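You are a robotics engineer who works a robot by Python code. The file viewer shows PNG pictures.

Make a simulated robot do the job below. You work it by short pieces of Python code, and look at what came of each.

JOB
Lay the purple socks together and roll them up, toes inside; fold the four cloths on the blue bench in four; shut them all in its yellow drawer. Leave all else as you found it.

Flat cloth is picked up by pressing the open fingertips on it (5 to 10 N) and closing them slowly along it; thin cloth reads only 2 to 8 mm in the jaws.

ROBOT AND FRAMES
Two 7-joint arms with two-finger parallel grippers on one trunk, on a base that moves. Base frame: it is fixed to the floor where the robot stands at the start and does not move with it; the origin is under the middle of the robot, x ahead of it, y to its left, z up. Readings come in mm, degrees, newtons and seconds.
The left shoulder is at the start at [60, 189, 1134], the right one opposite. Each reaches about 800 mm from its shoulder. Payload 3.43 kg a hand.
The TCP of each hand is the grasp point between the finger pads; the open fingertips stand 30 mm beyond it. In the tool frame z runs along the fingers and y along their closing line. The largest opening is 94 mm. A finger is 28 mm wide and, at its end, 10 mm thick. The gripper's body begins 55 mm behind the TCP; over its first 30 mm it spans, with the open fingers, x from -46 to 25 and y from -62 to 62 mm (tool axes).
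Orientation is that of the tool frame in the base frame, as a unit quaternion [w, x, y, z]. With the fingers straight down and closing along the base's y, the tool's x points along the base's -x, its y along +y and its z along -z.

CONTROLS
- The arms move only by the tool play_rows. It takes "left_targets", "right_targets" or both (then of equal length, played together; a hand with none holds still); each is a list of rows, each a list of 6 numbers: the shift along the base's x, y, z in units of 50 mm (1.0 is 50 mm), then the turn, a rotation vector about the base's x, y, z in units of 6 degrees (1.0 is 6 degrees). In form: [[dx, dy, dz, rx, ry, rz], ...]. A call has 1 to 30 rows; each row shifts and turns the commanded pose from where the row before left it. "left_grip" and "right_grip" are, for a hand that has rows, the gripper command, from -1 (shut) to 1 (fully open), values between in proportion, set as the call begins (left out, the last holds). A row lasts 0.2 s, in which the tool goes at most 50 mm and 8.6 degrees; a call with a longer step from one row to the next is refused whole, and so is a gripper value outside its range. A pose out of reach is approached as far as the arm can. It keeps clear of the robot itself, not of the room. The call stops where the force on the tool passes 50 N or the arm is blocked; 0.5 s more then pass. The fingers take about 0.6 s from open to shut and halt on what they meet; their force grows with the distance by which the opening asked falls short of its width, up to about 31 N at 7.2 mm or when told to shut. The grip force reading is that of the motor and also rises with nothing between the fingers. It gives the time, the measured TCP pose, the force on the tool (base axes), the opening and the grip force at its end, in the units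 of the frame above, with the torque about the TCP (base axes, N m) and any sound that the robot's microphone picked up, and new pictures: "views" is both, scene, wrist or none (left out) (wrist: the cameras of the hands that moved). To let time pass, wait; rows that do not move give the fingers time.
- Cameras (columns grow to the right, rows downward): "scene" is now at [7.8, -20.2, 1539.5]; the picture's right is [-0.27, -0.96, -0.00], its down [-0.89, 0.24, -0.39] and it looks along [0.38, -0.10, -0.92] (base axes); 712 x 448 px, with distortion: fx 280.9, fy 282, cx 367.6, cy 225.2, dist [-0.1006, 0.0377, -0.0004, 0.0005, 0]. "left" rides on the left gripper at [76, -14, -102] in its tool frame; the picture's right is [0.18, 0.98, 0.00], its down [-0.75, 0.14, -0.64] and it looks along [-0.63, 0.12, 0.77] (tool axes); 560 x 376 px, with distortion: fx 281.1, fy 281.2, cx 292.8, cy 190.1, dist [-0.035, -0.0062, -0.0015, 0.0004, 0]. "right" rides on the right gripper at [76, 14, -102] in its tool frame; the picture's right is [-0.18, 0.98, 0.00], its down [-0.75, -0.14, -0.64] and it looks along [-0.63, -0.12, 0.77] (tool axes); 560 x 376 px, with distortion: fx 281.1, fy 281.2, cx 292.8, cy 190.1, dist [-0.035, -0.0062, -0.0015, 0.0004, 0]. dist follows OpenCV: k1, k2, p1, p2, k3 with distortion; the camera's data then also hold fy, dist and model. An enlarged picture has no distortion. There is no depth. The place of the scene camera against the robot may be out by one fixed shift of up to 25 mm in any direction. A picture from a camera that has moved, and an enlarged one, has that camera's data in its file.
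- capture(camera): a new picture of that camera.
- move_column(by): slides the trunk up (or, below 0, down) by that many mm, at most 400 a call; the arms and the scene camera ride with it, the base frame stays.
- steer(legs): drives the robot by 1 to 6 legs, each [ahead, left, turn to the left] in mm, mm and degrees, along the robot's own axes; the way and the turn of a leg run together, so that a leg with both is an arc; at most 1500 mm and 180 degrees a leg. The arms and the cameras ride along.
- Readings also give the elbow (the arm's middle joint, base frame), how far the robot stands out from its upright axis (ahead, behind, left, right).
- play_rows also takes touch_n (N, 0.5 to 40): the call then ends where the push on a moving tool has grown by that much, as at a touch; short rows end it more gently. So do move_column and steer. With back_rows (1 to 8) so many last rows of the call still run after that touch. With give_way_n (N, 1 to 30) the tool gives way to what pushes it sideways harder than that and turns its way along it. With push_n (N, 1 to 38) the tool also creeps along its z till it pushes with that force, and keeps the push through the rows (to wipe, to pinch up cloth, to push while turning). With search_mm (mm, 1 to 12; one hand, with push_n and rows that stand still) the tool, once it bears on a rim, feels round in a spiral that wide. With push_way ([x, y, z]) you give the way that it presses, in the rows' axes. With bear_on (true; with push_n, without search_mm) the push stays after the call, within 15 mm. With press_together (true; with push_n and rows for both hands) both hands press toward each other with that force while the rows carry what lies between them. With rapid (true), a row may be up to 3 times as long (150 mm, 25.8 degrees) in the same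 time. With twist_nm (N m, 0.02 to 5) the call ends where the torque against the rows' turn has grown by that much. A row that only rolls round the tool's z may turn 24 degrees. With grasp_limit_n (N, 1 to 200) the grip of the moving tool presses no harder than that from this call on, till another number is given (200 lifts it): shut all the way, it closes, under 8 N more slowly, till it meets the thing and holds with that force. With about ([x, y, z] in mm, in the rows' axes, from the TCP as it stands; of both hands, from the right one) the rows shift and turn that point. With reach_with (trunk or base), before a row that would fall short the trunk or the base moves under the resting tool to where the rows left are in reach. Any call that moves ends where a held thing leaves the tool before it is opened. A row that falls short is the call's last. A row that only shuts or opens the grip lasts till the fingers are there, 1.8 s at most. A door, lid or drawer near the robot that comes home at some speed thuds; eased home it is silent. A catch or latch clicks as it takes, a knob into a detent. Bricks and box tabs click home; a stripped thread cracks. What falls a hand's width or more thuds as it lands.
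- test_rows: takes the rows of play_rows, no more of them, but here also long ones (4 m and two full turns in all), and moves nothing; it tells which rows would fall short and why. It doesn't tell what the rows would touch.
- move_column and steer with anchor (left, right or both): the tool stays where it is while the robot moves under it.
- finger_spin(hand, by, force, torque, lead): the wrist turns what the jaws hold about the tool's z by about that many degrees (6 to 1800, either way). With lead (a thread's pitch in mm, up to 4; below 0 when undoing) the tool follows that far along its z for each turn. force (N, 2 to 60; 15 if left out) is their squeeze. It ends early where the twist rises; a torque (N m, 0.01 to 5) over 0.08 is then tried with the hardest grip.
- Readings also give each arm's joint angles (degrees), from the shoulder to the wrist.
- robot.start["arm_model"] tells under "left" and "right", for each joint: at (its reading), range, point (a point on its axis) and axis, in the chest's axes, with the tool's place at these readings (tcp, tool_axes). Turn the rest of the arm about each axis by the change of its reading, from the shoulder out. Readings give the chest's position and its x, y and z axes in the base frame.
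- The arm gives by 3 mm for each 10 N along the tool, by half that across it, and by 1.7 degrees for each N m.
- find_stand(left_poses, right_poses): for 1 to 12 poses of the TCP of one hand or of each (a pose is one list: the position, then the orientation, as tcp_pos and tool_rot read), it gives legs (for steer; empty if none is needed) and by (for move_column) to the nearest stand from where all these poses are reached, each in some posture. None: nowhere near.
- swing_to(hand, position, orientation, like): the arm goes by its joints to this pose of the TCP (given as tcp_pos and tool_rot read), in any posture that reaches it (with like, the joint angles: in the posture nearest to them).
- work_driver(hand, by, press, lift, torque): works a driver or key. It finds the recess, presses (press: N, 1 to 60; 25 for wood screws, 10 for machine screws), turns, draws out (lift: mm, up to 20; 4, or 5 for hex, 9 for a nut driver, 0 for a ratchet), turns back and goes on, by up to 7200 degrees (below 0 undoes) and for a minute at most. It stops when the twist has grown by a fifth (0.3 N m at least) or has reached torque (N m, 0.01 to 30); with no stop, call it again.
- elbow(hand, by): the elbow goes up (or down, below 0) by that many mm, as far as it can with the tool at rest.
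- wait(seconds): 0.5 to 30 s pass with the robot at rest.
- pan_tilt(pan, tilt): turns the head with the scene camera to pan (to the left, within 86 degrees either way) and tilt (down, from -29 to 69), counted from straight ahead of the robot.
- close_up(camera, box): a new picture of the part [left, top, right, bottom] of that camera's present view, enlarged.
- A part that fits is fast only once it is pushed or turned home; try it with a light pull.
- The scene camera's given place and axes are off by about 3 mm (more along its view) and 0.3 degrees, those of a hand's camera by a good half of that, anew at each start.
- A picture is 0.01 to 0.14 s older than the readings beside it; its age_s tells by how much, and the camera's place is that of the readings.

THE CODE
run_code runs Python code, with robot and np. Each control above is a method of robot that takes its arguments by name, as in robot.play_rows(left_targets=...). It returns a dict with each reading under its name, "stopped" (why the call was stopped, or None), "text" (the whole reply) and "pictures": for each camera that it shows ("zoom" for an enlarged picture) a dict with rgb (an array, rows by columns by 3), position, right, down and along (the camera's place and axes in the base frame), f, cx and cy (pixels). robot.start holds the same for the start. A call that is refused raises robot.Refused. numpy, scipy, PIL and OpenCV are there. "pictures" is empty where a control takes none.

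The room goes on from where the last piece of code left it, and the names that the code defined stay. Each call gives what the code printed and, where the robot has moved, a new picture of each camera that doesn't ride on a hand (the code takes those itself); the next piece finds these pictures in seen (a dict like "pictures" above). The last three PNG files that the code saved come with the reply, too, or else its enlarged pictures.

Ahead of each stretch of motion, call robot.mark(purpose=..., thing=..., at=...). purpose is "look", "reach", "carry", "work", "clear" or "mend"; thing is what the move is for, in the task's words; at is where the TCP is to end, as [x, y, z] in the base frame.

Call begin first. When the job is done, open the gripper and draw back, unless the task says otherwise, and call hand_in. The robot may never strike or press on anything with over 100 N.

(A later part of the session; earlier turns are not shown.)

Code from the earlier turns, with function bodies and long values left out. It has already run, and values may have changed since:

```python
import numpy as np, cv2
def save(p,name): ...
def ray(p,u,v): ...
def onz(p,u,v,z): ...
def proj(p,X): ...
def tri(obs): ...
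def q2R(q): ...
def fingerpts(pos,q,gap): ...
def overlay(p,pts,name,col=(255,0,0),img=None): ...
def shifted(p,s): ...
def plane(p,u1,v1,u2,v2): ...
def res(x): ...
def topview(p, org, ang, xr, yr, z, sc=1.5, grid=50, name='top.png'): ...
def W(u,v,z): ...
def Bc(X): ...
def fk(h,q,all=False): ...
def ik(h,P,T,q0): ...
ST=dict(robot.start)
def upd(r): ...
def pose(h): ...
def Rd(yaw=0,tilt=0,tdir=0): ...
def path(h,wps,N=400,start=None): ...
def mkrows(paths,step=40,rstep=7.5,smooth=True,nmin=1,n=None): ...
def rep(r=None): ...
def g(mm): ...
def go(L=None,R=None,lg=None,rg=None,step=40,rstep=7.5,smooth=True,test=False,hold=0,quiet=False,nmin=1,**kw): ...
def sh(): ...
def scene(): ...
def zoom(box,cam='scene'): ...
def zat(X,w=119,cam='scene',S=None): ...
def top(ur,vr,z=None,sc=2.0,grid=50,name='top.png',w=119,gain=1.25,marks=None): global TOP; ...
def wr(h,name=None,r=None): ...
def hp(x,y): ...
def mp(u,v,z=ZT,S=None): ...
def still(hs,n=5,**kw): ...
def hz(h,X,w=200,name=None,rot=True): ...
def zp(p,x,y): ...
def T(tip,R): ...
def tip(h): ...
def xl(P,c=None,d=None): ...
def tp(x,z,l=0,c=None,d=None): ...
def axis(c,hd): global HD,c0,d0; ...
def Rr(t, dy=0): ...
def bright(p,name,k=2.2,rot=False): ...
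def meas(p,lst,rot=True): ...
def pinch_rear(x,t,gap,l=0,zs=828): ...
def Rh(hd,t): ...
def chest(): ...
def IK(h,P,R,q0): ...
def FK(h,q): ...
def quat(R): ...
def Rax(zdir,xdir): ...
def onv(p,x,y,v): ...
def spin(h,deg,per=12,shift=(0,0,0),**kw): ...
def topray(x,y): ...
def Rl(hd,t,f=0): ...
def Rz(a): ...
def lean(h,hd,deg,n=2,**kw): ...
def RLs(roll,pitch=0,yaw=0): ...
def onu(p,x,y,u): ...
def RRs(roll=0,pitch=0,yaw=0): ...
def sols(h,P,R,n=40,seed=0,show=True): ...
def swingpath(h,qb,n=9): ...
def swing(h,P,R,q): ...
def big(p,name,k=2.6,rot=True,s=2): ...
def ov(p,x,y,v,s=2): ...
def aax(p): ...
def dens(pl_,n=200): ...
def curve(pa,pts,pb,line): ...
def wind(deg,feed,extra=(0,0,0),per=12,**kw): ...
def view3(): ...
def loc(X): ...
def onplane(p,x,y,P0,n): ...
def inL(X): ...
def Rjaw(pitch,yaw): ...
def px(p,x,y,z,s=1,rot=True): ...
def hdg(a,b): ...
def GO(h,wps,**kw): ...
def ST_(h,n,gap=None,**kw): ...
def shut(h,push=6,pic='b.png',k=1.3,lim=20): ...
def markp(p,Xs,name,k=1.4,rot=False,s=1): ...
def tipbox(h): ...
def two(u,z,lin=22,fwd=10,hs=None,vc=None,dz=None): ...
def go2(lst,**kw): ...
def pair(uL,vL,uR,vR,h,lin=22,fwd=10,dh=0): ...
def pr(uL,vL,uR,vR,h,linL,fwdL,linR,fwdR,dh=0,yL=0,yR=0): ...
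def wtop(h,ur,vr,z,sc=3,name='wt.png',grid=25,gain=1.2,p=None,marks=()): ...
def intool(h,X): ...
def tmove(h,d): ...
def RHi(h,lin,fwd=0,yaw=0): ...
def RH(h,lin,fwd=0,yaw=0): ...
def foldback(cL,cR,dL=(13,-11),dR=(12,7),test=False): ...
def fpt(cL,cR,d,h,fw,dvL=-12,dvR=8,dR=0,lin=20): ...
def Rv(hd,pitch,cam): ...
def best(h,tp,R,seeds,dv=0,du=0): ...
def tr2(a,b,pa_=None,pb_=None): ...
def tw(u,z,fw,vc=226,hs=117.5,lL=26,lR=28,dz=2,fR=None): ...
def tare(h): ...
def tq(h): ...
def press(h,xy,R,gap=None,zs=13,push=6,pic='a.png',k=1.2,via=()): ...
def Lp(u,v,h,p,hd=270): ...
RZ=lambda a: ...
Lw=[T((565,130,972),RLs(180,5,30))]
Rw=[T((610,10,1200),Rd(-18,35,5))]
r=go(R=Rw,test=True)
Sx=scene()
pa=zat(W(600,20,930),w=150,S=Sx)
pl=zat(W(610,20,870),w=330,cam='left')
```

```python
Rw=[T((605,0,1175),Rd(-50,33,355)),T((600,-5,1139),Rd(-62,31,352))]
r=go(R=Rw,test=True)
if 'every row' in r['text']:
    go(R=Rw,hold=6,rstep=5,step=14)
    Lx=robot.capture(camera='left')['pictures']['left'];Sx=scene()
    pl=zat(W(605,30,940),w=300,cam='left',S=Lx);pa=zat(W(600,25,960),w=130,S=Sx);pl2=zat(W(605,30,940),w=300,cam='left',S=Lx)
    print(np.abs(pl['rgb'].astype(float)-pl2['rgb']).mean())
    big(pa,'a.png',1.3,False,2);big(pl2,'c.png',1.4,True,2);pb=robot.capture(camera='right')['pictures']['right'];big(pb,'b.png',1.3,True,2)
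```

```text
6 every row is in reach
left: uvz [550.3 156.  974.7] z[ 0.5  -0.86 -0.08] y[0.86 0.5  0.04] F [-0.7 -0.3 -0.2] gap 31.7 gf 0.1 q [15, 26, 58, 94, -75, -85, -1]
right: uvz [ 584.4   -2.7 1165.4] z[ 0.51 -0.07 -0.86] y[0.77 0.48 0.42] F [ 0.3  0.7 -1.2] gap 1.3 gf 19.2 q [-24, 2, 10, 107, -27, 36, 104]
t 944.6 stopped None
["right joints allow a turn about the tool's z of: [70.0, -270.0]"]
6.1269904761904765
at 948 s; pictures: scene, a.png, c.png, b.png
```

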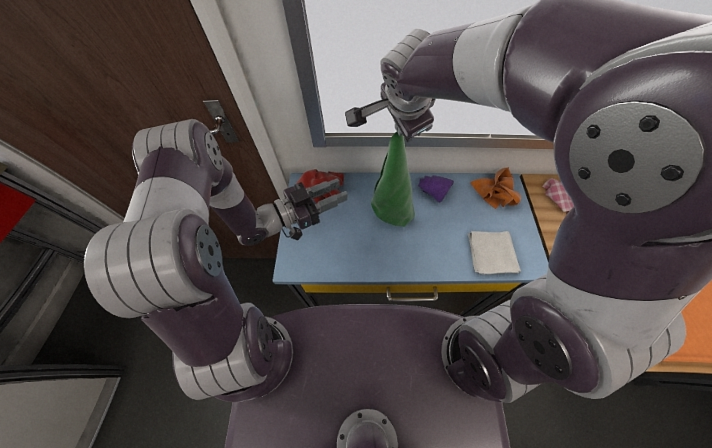

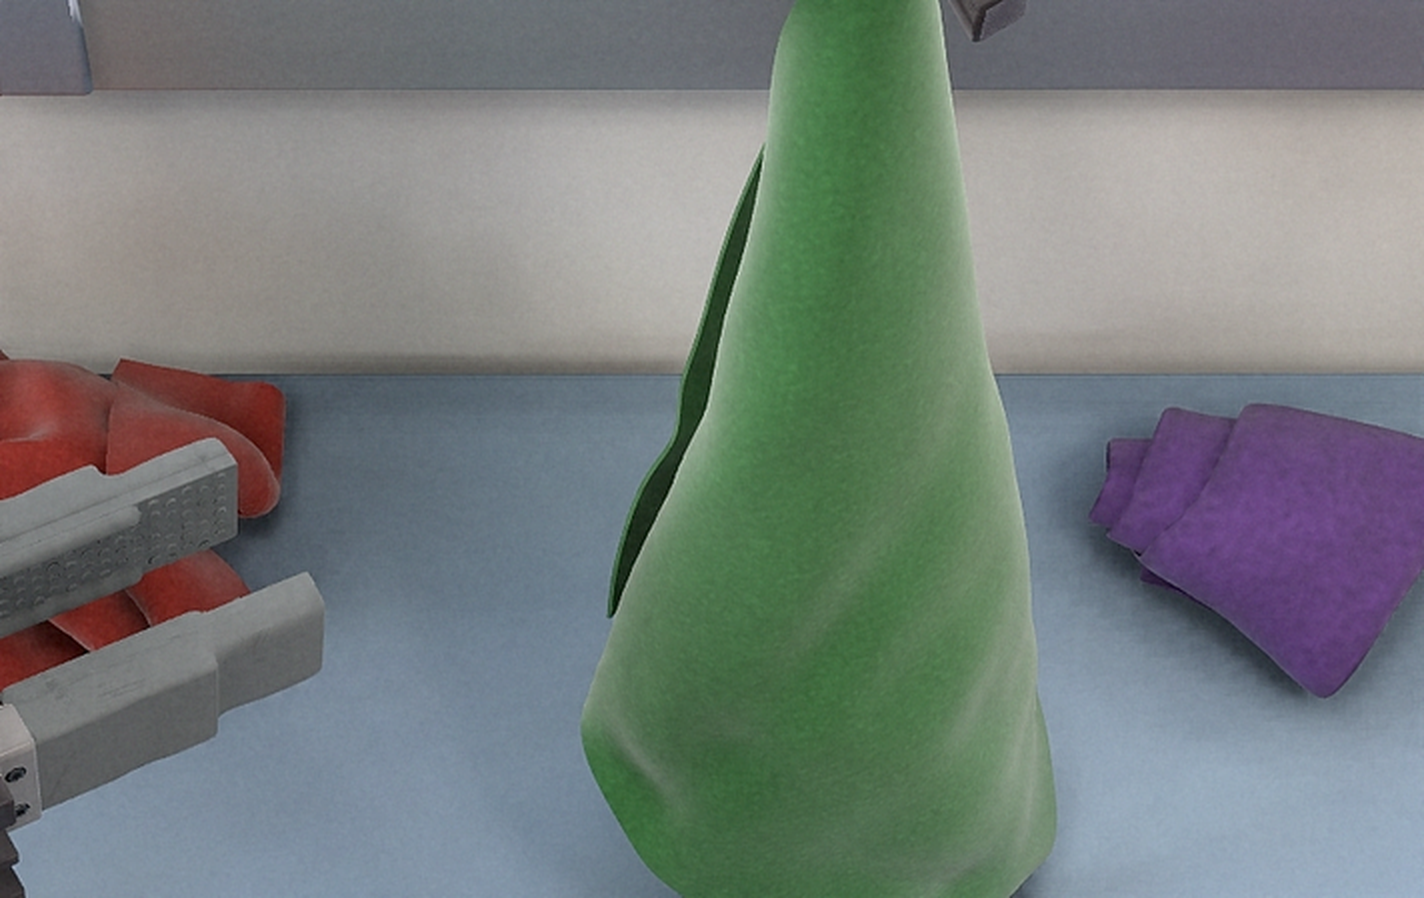

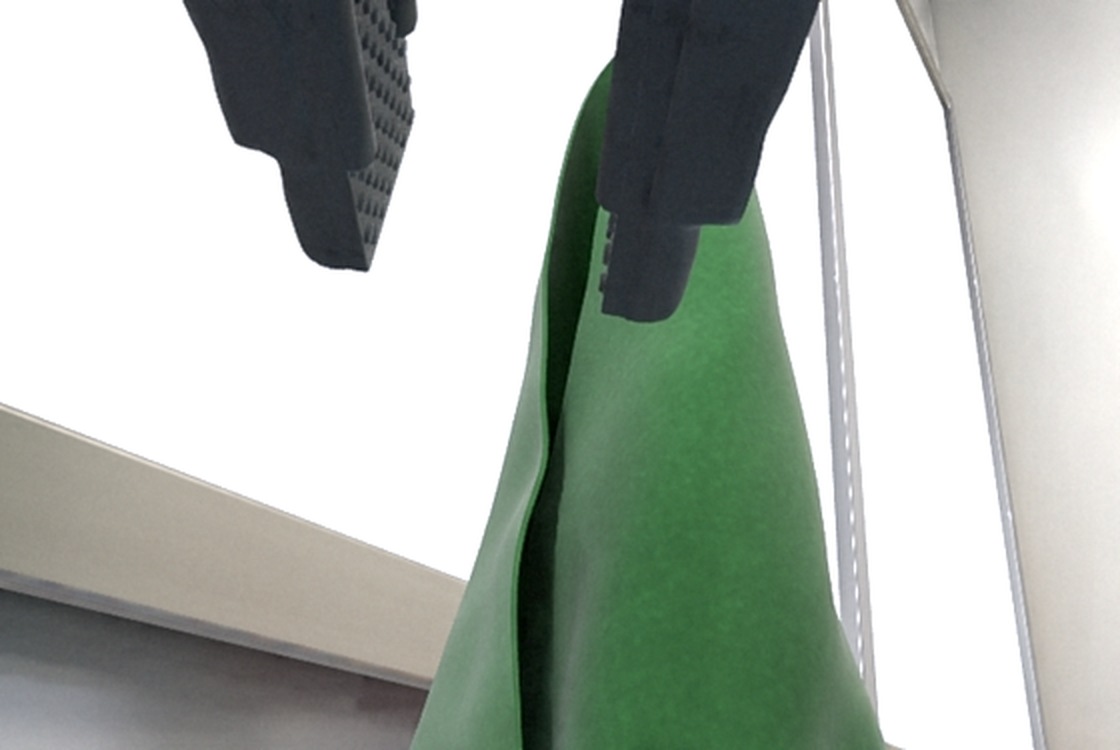

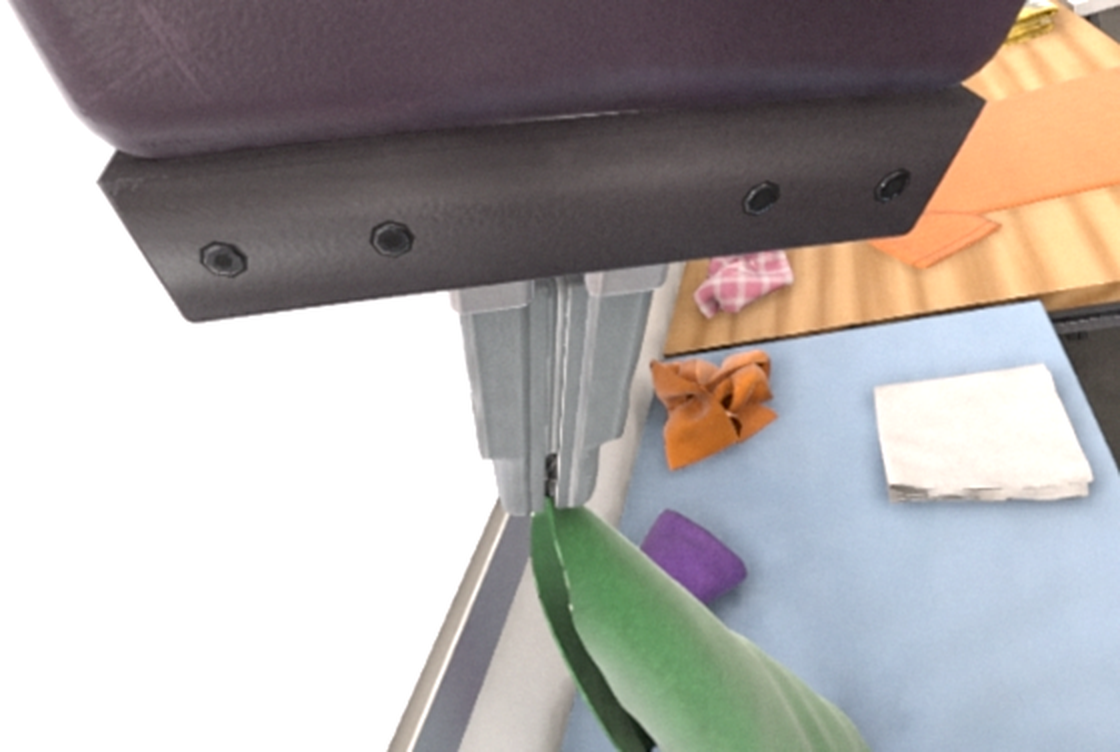

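```python
E=[]
for X_,e in curve(pa,[(x/2,y/2) for x,y in [(763,150),(722,260),(682,385),(675,440),(640,490),(618,560),(610,615)]],pl2,[zp(pl2,x/2,y/2) for x,y in [(608,62),(570,140),(548,260),(542,350),(546,450),(525,530),(514,620),(521,748)]]): print(Bc(X_).round(1),e)
Lx=robot.capture(camera='left')['pictures']['left']
pl3=zat(W(605,30,940),w=300,cam='left',S=Lx);print(np.abs(pl3['rgb'].astype(float)-pl2['rgb']).mean());big(pl3,'c.png',1.4,True,2)
print('corner on z',[px(pa,610,615,z_,2,False).round(0) for z_ in (895,900,905)])
```

```text
[ 622.2   17.5 1038.9] [0.1, 0.1]
[ 618.5   24.9 1008.1] [0.1, 0.1]
[610.2  33.1 975. ] [0.1, 0.1]
[609.3  34.  955.7] [0.1, 0.1]
[606.3  42.  940.3] [0.0, 0.0]
[601.1  47.  918.9] [0.0, 0.0]
[595.2  49.7 907. ] [2.0, 2.0]
12.96896984126984
corner on z [array([602.,  49., 895.]), array([598.,  49., 900.]), array([594.,  49., 905.])]
at 948 s; pictures: c.png
```

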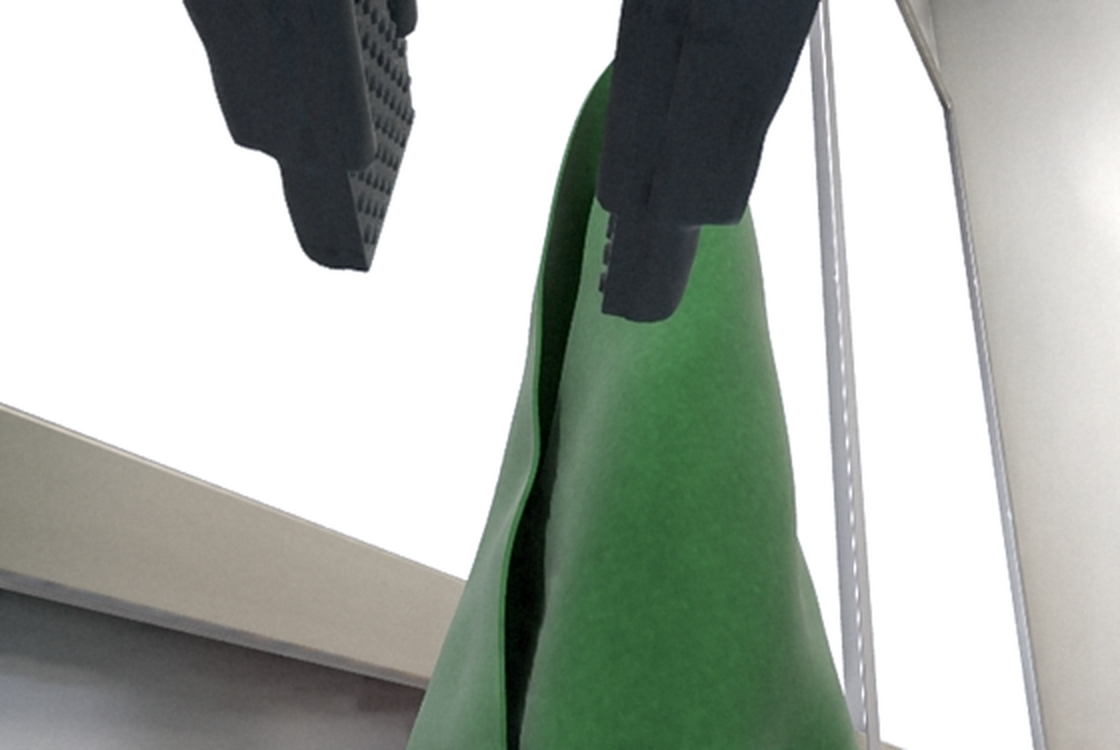

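```python
Xc=np.array([597,49,901.]);Rq=RLs(180,8,20);M_=Rq.as_matrix();dz=Bc(M_[:,2]);dy=Bc(M_[:,1]);pre=Xc-dz*35+dy*10+[0,0,8]
l=[T(pre,Rq)]
r=go(L=l,test=True)
if 'every row' in r['text']:
    robot.mark(purpose="reach",thing="green cloth (second corner)",at=T(Xc+dz*15,Rq)[0].tolist())
    go(L=l,step=22,hold=3)
    Lx=robot.capture(camera='left')['pictures']['left'];Sx=scene()
    pl=zat(W(*Xc),w=220,cam='left',S=Lx);pa=zat(W(*Xc),w=80,S=Sx);pl2=zat(W(*Xc),w=220,cam='left',S=Lx)
    big(pa,'a.png',1.3,False,2);big(pl,'b.png',1.5,True,1);big(pl2,'c.png',1.5,True,2)
```

```text
2 every row is in reach
left: uvz [584.2 112.3 918. ] z[ 0.34 -0.93 -0.14] y[0.94 0.33 0.04] F [-0.6 -0.2 -0.3] gap 31.7 gf 0.1 q [8, 42, 52, 78, -79, -80, 6]
right: uvz [ 584.6   -3.  1165.3] z[ 0.51 -0.07 -0.86] y[0.77 0.48 0.42] F [ 0.2  0.8 -1.1] gap 1.3 gf 18.7 q [-24, 2, 10, 107, -27, 36, 104]
t 950.1 stopped None
["left joints allow a turn about the tool's z of: [190.0, -170.0]"]
at 951 s; pictures: scene, a.png, b.png, c.png
```

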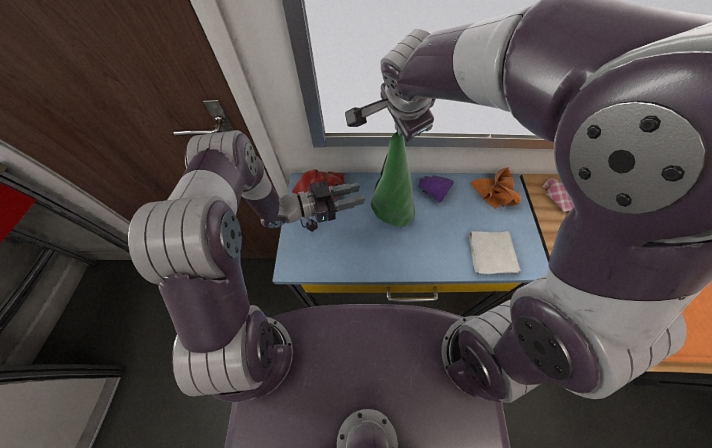

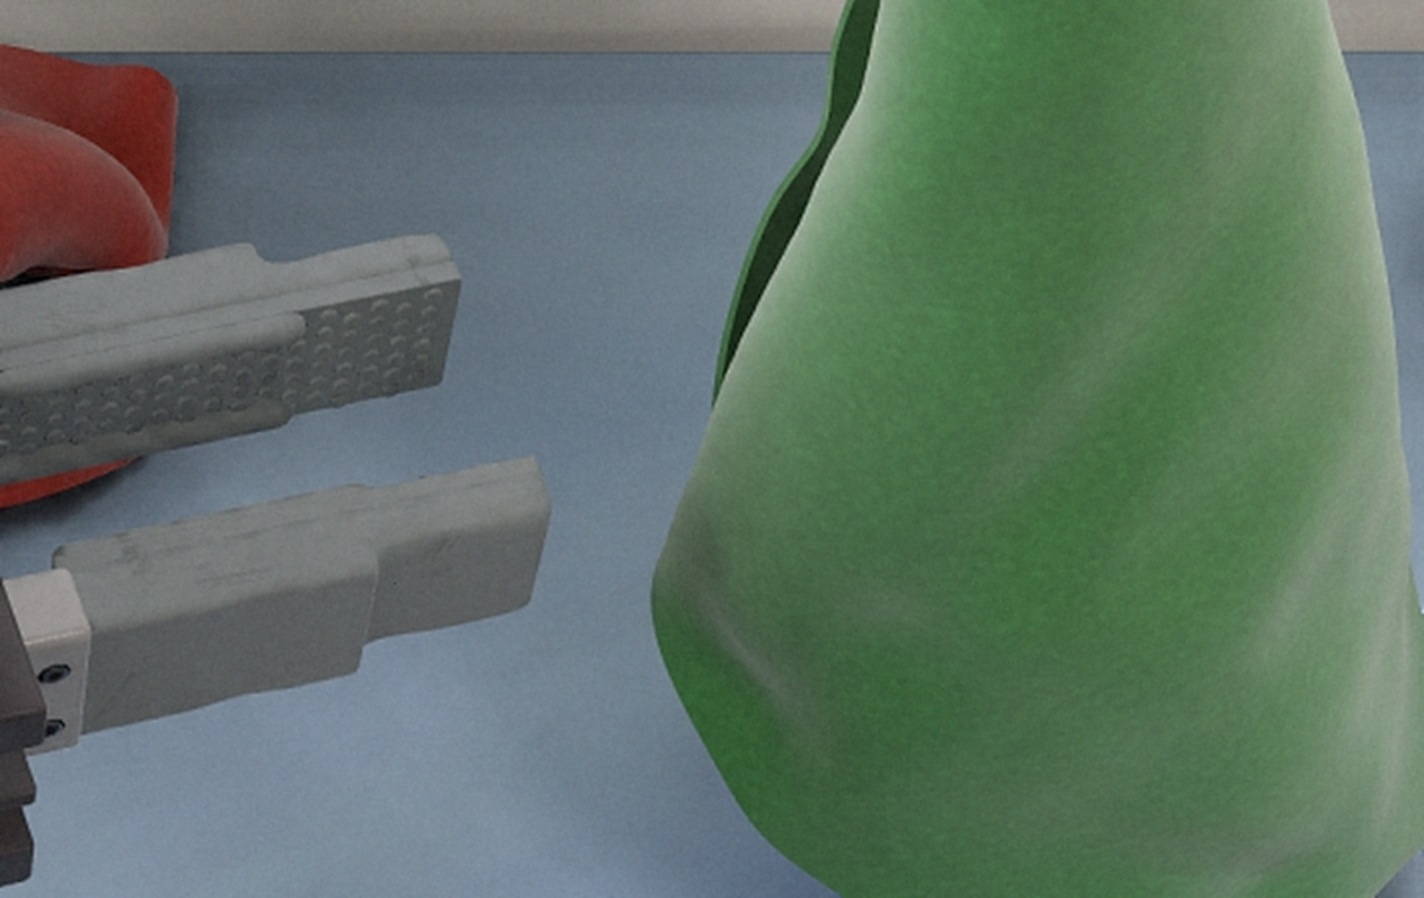

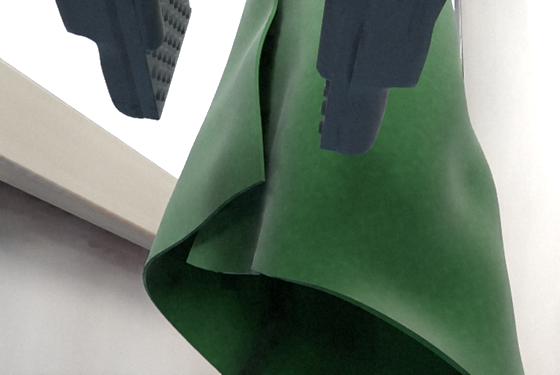

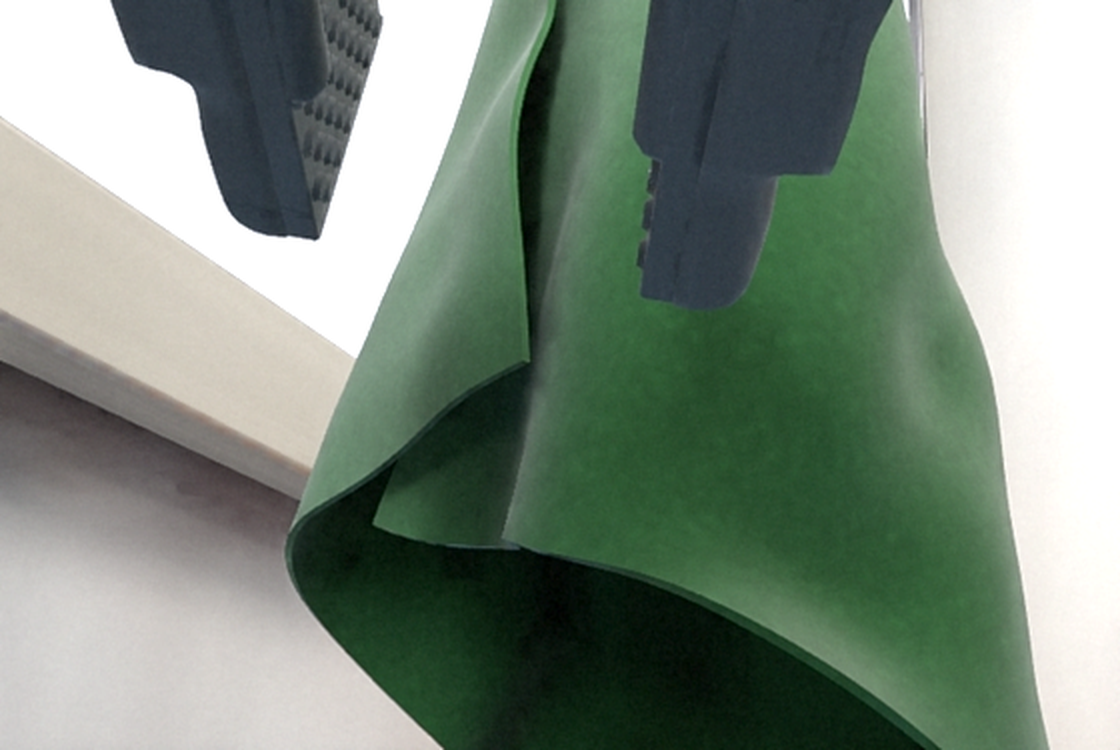

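```python
rep()
```

```text
left: uvz [584.2 112.3 918. ] z[ 0.34 -0.93 -0.14] y[0.94 0.33 0.04] F [-0.6 -0.2 -0.3] gap 31.7 gf 0.1 q [8, 42, 52, 78, -79, -80, 6]
right: uvz [ 584.6   -3.  1165.3] z[ 0.51 -0.07 -0.86] y[0.77 0.48 0.42] F [ 0.2  0.8 -1.1] gap 1.3 gf 18.7 q [-24, 2, 10, 107, -27, 36, 104]
t 950.1 stopped None
at 951 s; pictures: none, as the robot has not moved
```

```python
pl=robot.capture(camera='left')['pictures']['left']
pa=zat(W(598,50,920),w=119)
pl2=zat(W(598,50,910),w=240,cam='left')
big(pa,'a.png',1.4,False,2);big(pl2,'b.png',1.6,True,2);big(pl,'c.png',1.5,True,2)
print(tip('left'),tip('right'))
```

```text
[594.32166905  84.31125408 913.85743161] [ 599.88486823   -5.14760538 1139.58917292]
at 951 s; pictures: a.png, b.png, c.png
```

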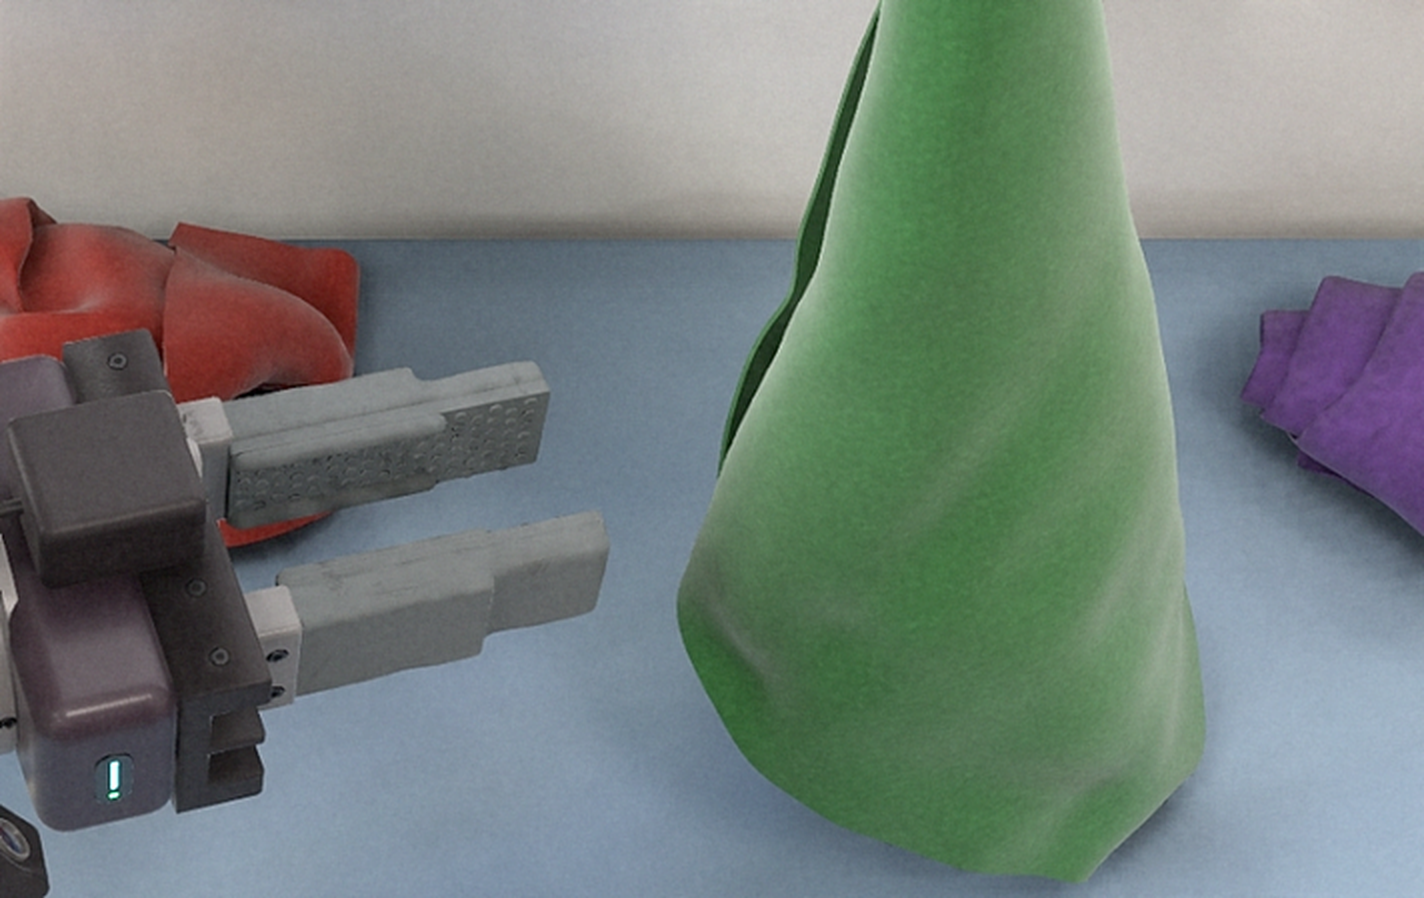

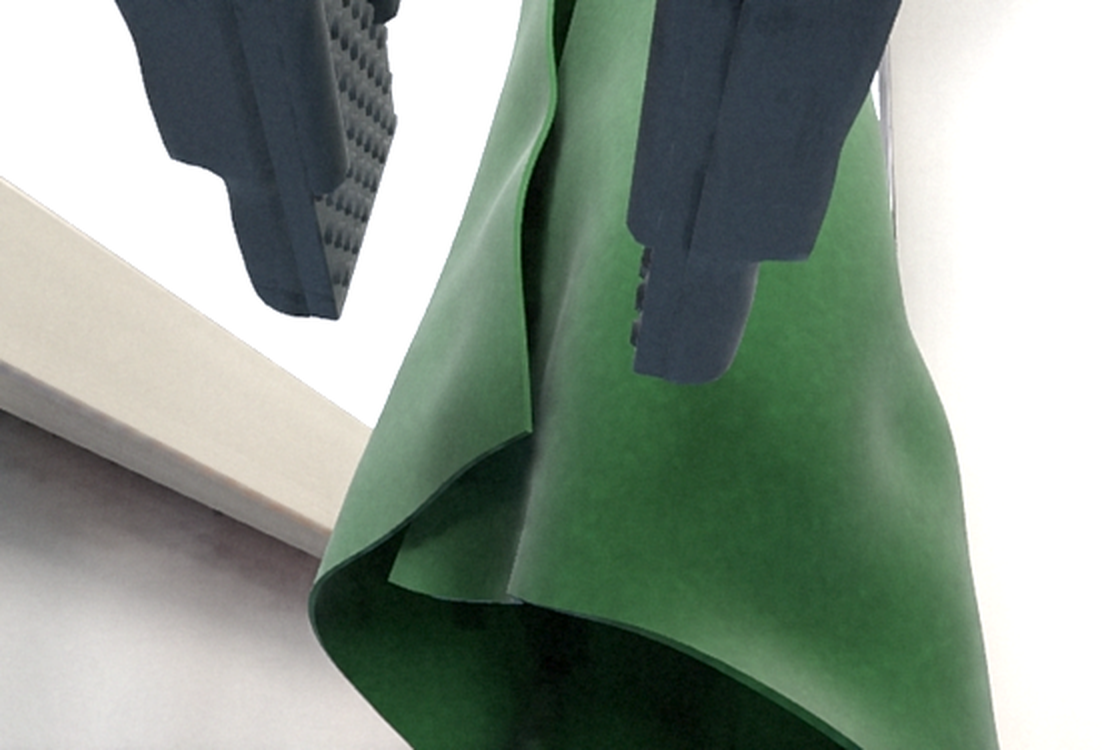

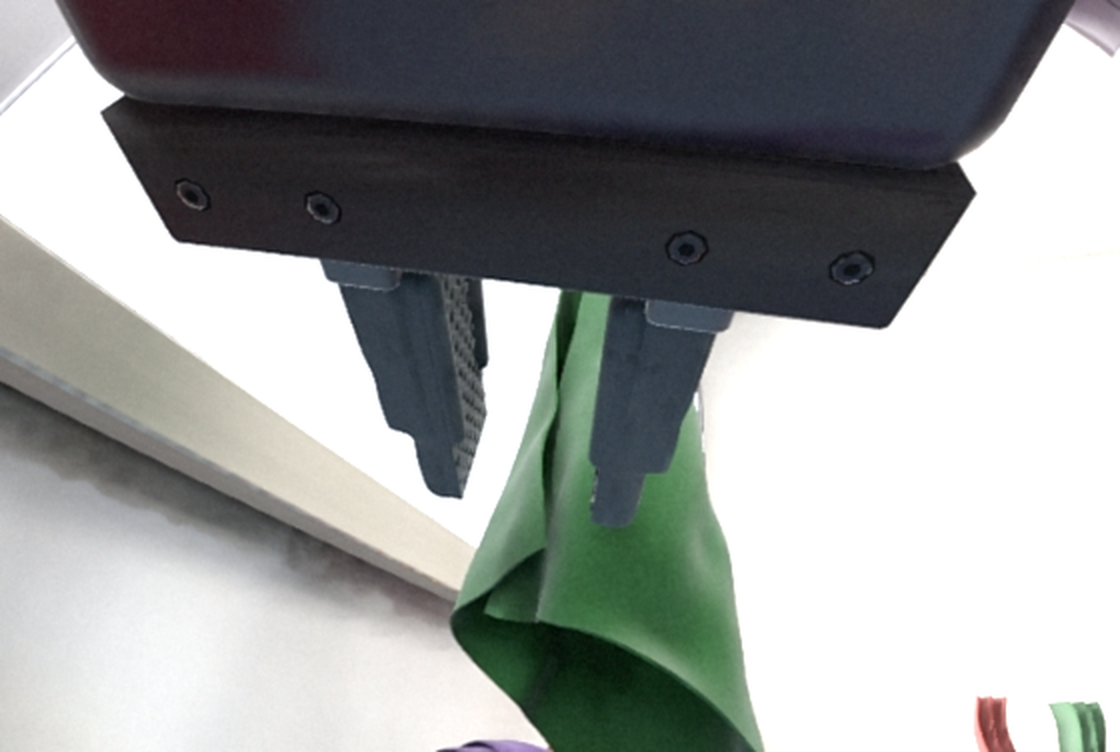

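```python
lineB=[zp(pl2,x/2,y/2) for x,y in [(553,0),(555,90),(548,130),(527,185),(520,230),(524,320),(530,432),(534,500)]]
ptsA=[(x/2,y/2) for x,y in [(830,150),(808,230),(797,285),(770,320),(745,365),(730,420),(720,470)]]
for X,e in curve(pa,ptsA,pl2,lineB):
    m=proj(pl2,X)[0]
    print(Bc(X).round(1),e,intool('left',X),(np.array(zp(pl2,*m))*2).round(0))
o,d=ray(pl2,*zp(pl2,530/2,432/2))
for t in (150,160,170,180,190,200): X=o+d*t;print(t,Bc(X).round(1),intool('left',X),(proj(pa,X)[0]*2).round(0))
```

```text
[619.9  24.2 992.8] [2.5, 2.5] [-86.9   7.5  53.7] [544.  -9.]
[613.9  29.9 977.4] [0.0, 0.0] [-70.8   3.1  48.5] [554.  40.]
[611.7  31.8 961.9] [0.0, 0.0] [-55.2   1.   48.2] [552. 109.]
[610.1  37.3 951.8] [0.0, 0.0] [-44.4   0.9  43.9] [542. 146.]
[609.7  42.4 936.6] [0.0, 0.0] [-28.6   1.5  41. ] [522. 216.]
[606.2  45.4 920.9] [0.0, 0.0] [-12.7  -1.5  39.3] [523. 305.]
[602.6  47.5 906.7] [0.0, 0.0] [ 1.7 -4.8 38.1] [528. 396.]
150 [589.   79.1 893. ] [19.9 -7.7  6. ] [584. 553.]
160 [592.6  70.1 895.5] [16.1 -7.1 15.2] [623. 534.]
170 [596.2  61.1 898. ] [12.3 -6.6 24.5] [661. 515.]
180 [599.8  52.1 900.5] [ 8.5 -6.1 33.7] [700. 496.]
190 [603.4  43.1 903. ] [ 4.7 -5.6 42.9] [739. 477.]
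200 [607.   34.1 905.5] [ 0.9 -5.1 52.2] [777. 458.]
at 951 s; pictures: none, as the robot has not moved
```

```python
lineL=[zp(pl,x/2,y/2) for x,y in [(487,614),(515,620),(541,622),(590,632),(640,658),(690,690),(720,720),(745,750)]]
ptsA=[(x/2,y/2) for x,y in [(679,610),(688,655),(705,695),(745,760),(820,815),(950,865)]]
for X,e in curve(pa,ptsA,pl,lineL):
    m=proj(pl,X)[0]
    print(Bc(X).round(1),e,intool('left',X),(np.array(zp(pl,*m))*2).round(0))
pb=zat(W(598,30,950),w=240,cam='right');big(pb,'b.png',1.5,True,2)
for X in [(601,48.5,901.5),(609.7,42.4,936.6),(611.7,31.8,961.9)]:
    print((np.array(zp(pb,*proj(pb,W(*X))[0]))*2).round(0))
print(Bc(pb['position']))
```

```text
[583.6  56.9 877.3] [0.0, 0.0] [ 32.2 -20.9  27. ] [584. 631.]
[573.   54.8 874. ] [0.0, 0.0] [ 35.2 -31.7  25.8] [624. 649.]
[564.2  50.8 870.3] [0.0, 0.0] [ 38.4 -41.5  27.1] [660. 671.]
[551.4  41.4 862.1] [0.1, 0.1] [ 45.2 -57.1  32.7] [716. 716.]
[543.4  23.7 854.3] [2.3, 2.3] [ 50.4 -70.8  47.6] [753. 756.]
[539.3  -6.7 851. ] [8.9, 8.9] [ 49.2 -85.   75. ] [772. 770.]
[ 596. 1084.]
[499. 981.]
[452. 866.]
[ 512.72603997   78.28983292 1236.4       ]
at 951 s; pictures: b.png
```

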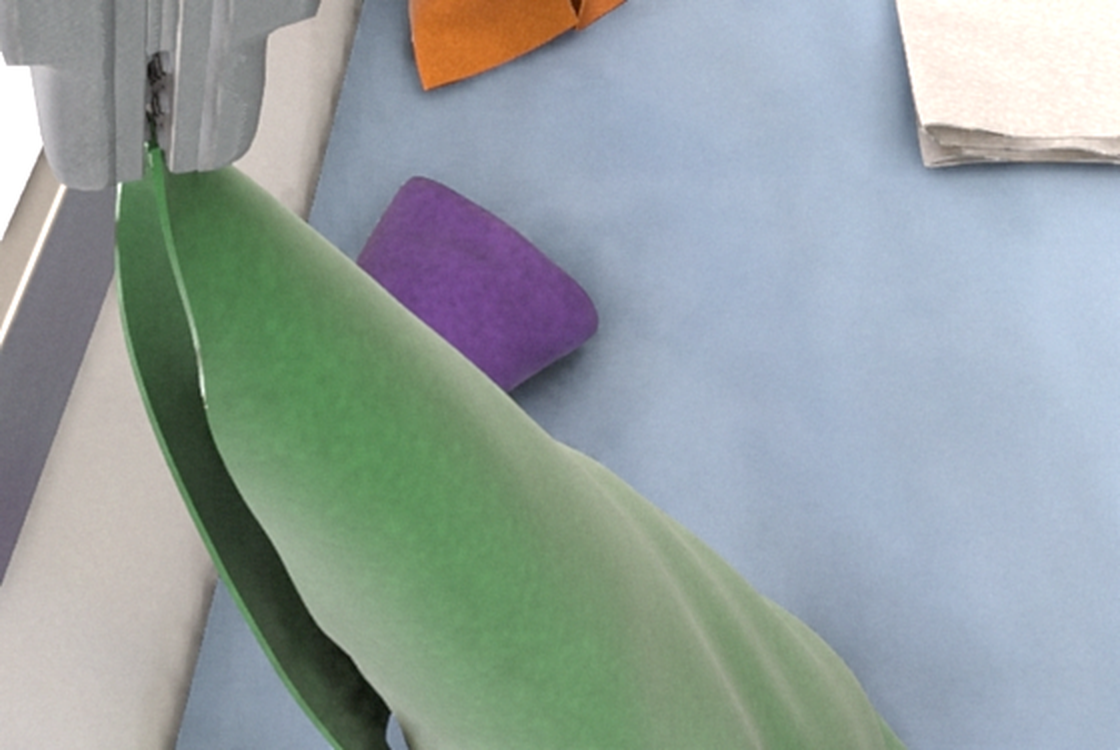

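```python
Rc=RLs(180,5,35)
def at_(E,off,R): return Bc(W(*E)-R.apply(off))
E1=(610,38.5,948)
t0=at_(E1,(0,-11.5,8),Rc);print(t0)
robot.mark(purpose='reach',thing='green cloth, second corner',at=W(*at_((602.6,47.5,910),(0,-12.5,-18),Rc)).tolist())
r=go(L=[T(t0,Rc)],step=14,hold=1)
pl2=zat(W(605,42,935),w=240,cam='left');big(pl2,'b.png',1.6,True,2)
pa=zat(W(598,45,935),w=119);big(pa,'a.png',1.4,False,2)
S=robot.capture(camera='right')['pictures']['right'];pb=zat(W(605,42,935),w=180,cam='right');big(pb,'c.png',1.5,True,2)
```

```text
[614.83163702  51.59930814 949.14604096]
left: uvz [596.9  76.5 951. ] z[ 0.57 -0.82 -0.07] y[0.82 0.57 0.05] F [-0.7  0.2 -0.4] gap 31.7 gf 0.1 q [-3, 33, 57, 86, -52, -84, 0]
right: uvz [ 584.4   -3.1 1165.3] z[ 0.51 -0.07 -0.86] y[0.77 0.48 0.42] F [ 0.4  0.4 -0.8] gap 1.3 gf 19.3 q [-24, 2, 10, 107, -27, 36, 104]
t 951.8 stopped None
["left joints allow a turn about the tool's z of: [180.0, -180.0]"]
at 953 s; pictures: scene, b.png, a.png, c.png
```

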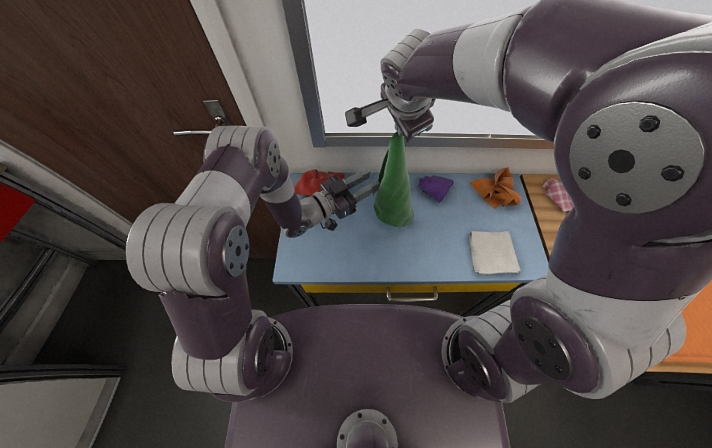

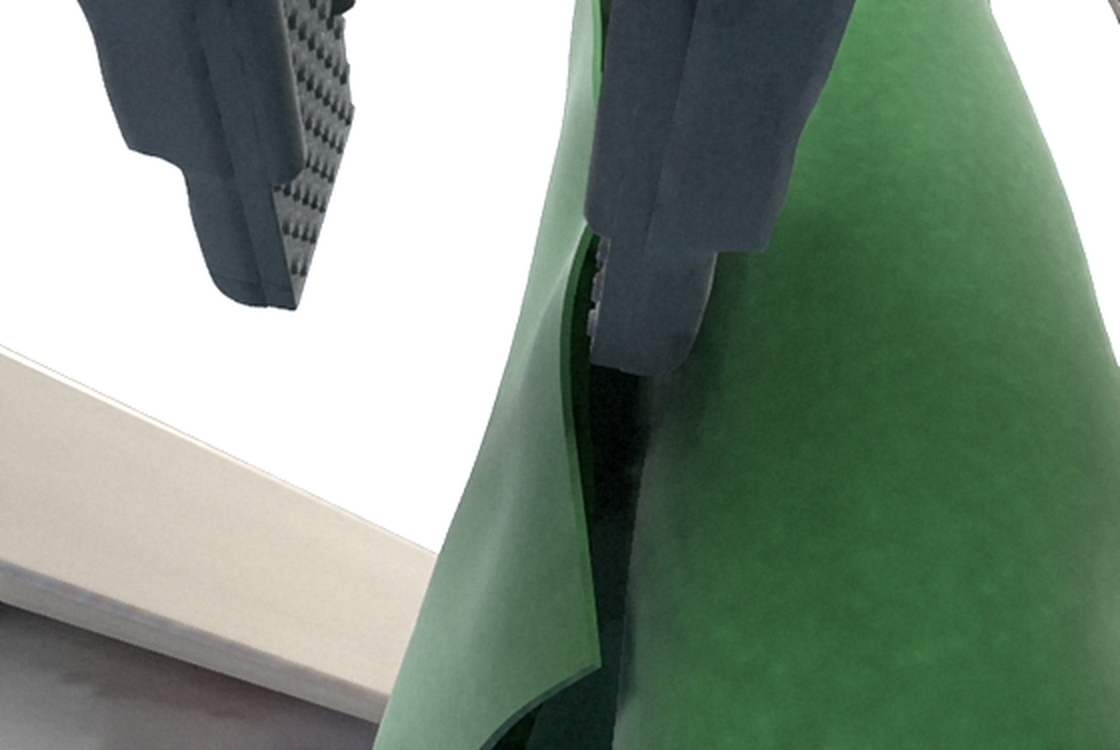

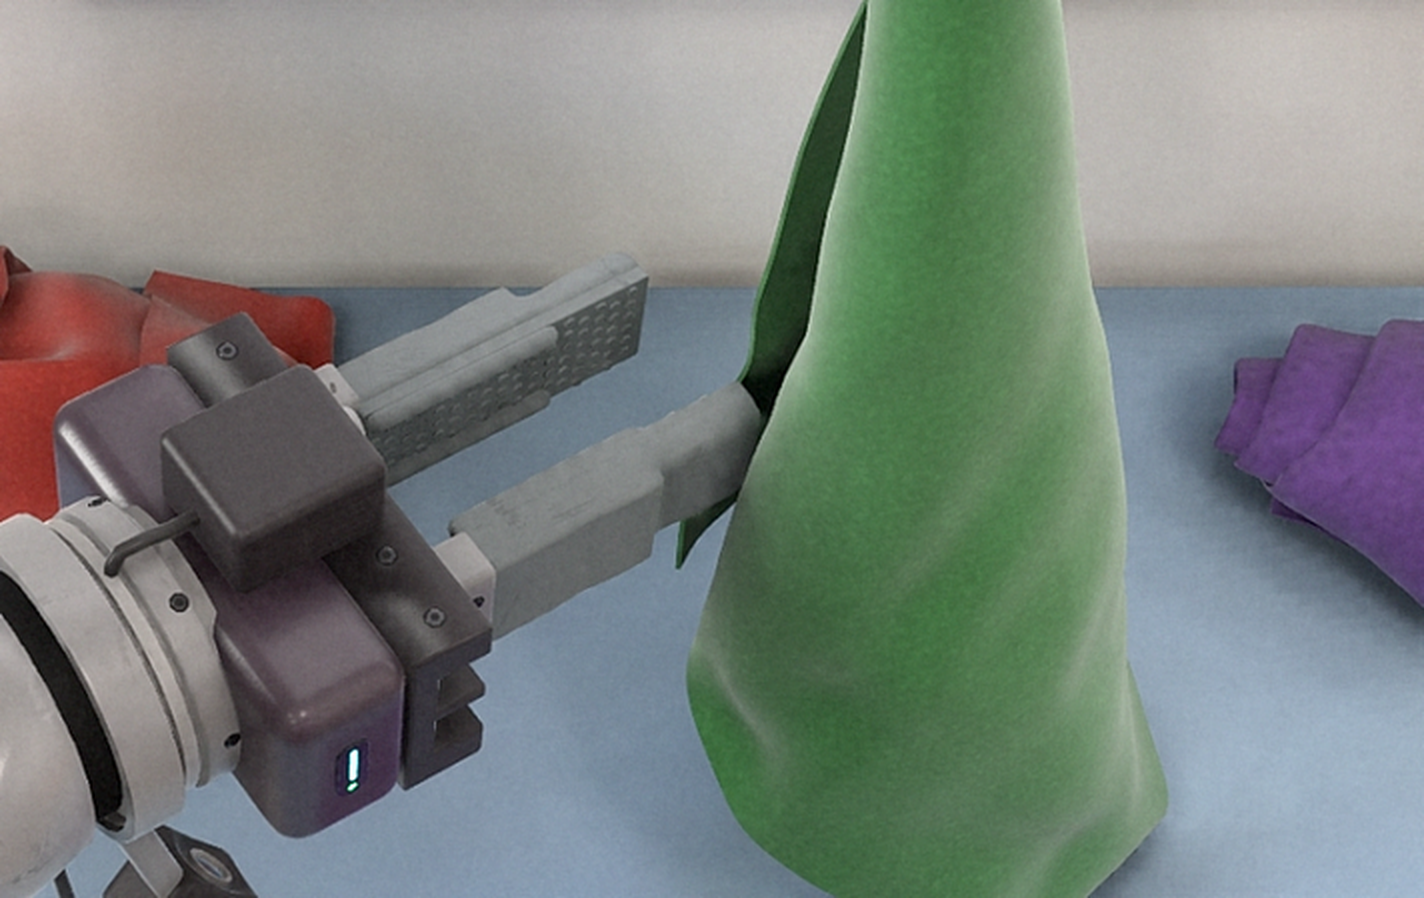

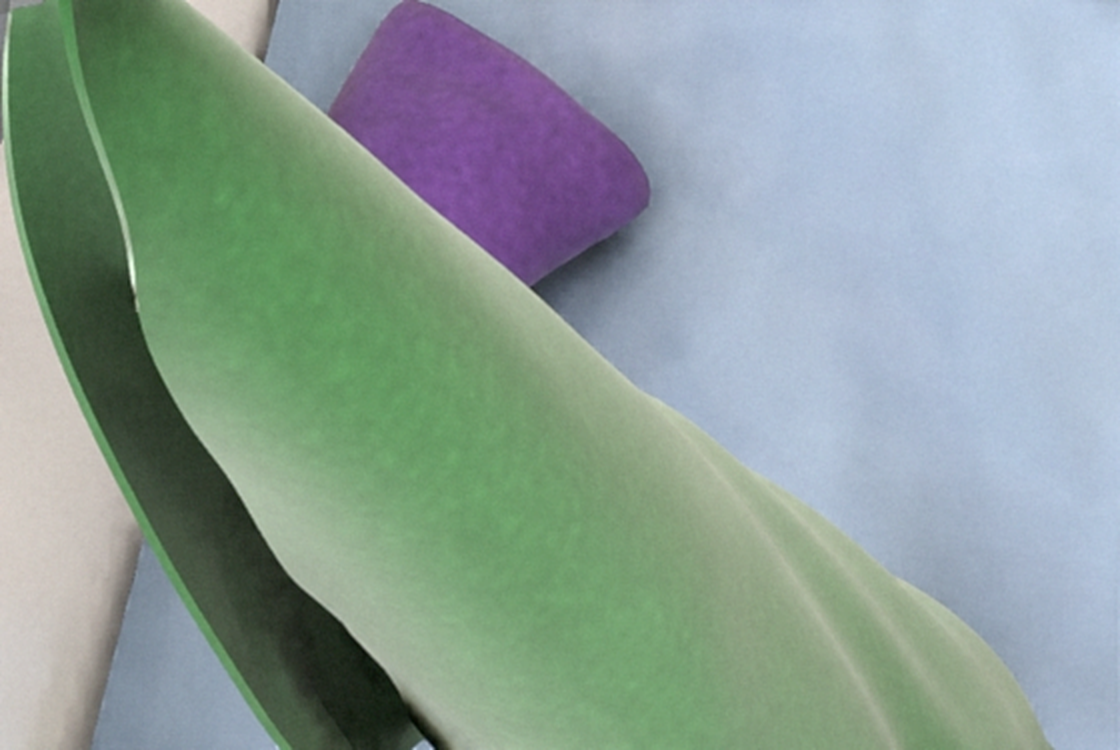

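```python
X,e=tr2((680,568),(598,665),pa,pl2);print(X,e,intool('left',W(*X)))
lineB=[zp(pl2,x/2,y/2) for x,y in [(597,0),(598,100),(592,222),(573,270),(565,380),(575,470),(588,570),(598,665)]]
for X,e in curve(pa,[(x/2,y/2) for x,y in [(765,270),(752,330),(748,365),(682,525)]],pl2,lineB): print(Bc(X).round(1),e,intool('left',X))
pl3=zat(W(605,42,935),w=240,cam='left');big(pl3,'b.png',1.6,True,2)
pa3=zat(W(598,45,935),w=119);big(pa3,'a.png',1.4,False,2)
```

```text
[591.5  51.  902.4] [0.1, 0.1] [ 46.2 -21.5  -8.9]
[608.2  34.3 986.6] [0.1, 0.1] [-39.1 -13.    8.5]
[605.7  36.5 970.2] [0.1, 0.1] [-22.6 -14.7   6.4]
[605.   37.  959.2] [0.0, 0.0] [-11.6 -15.5   6.3]
[594.4  50.8 915.2] [0.0, 0.0] [ 33.4 -18.6  -7.9]
at 953 s; pictures: b.png, a.png
```

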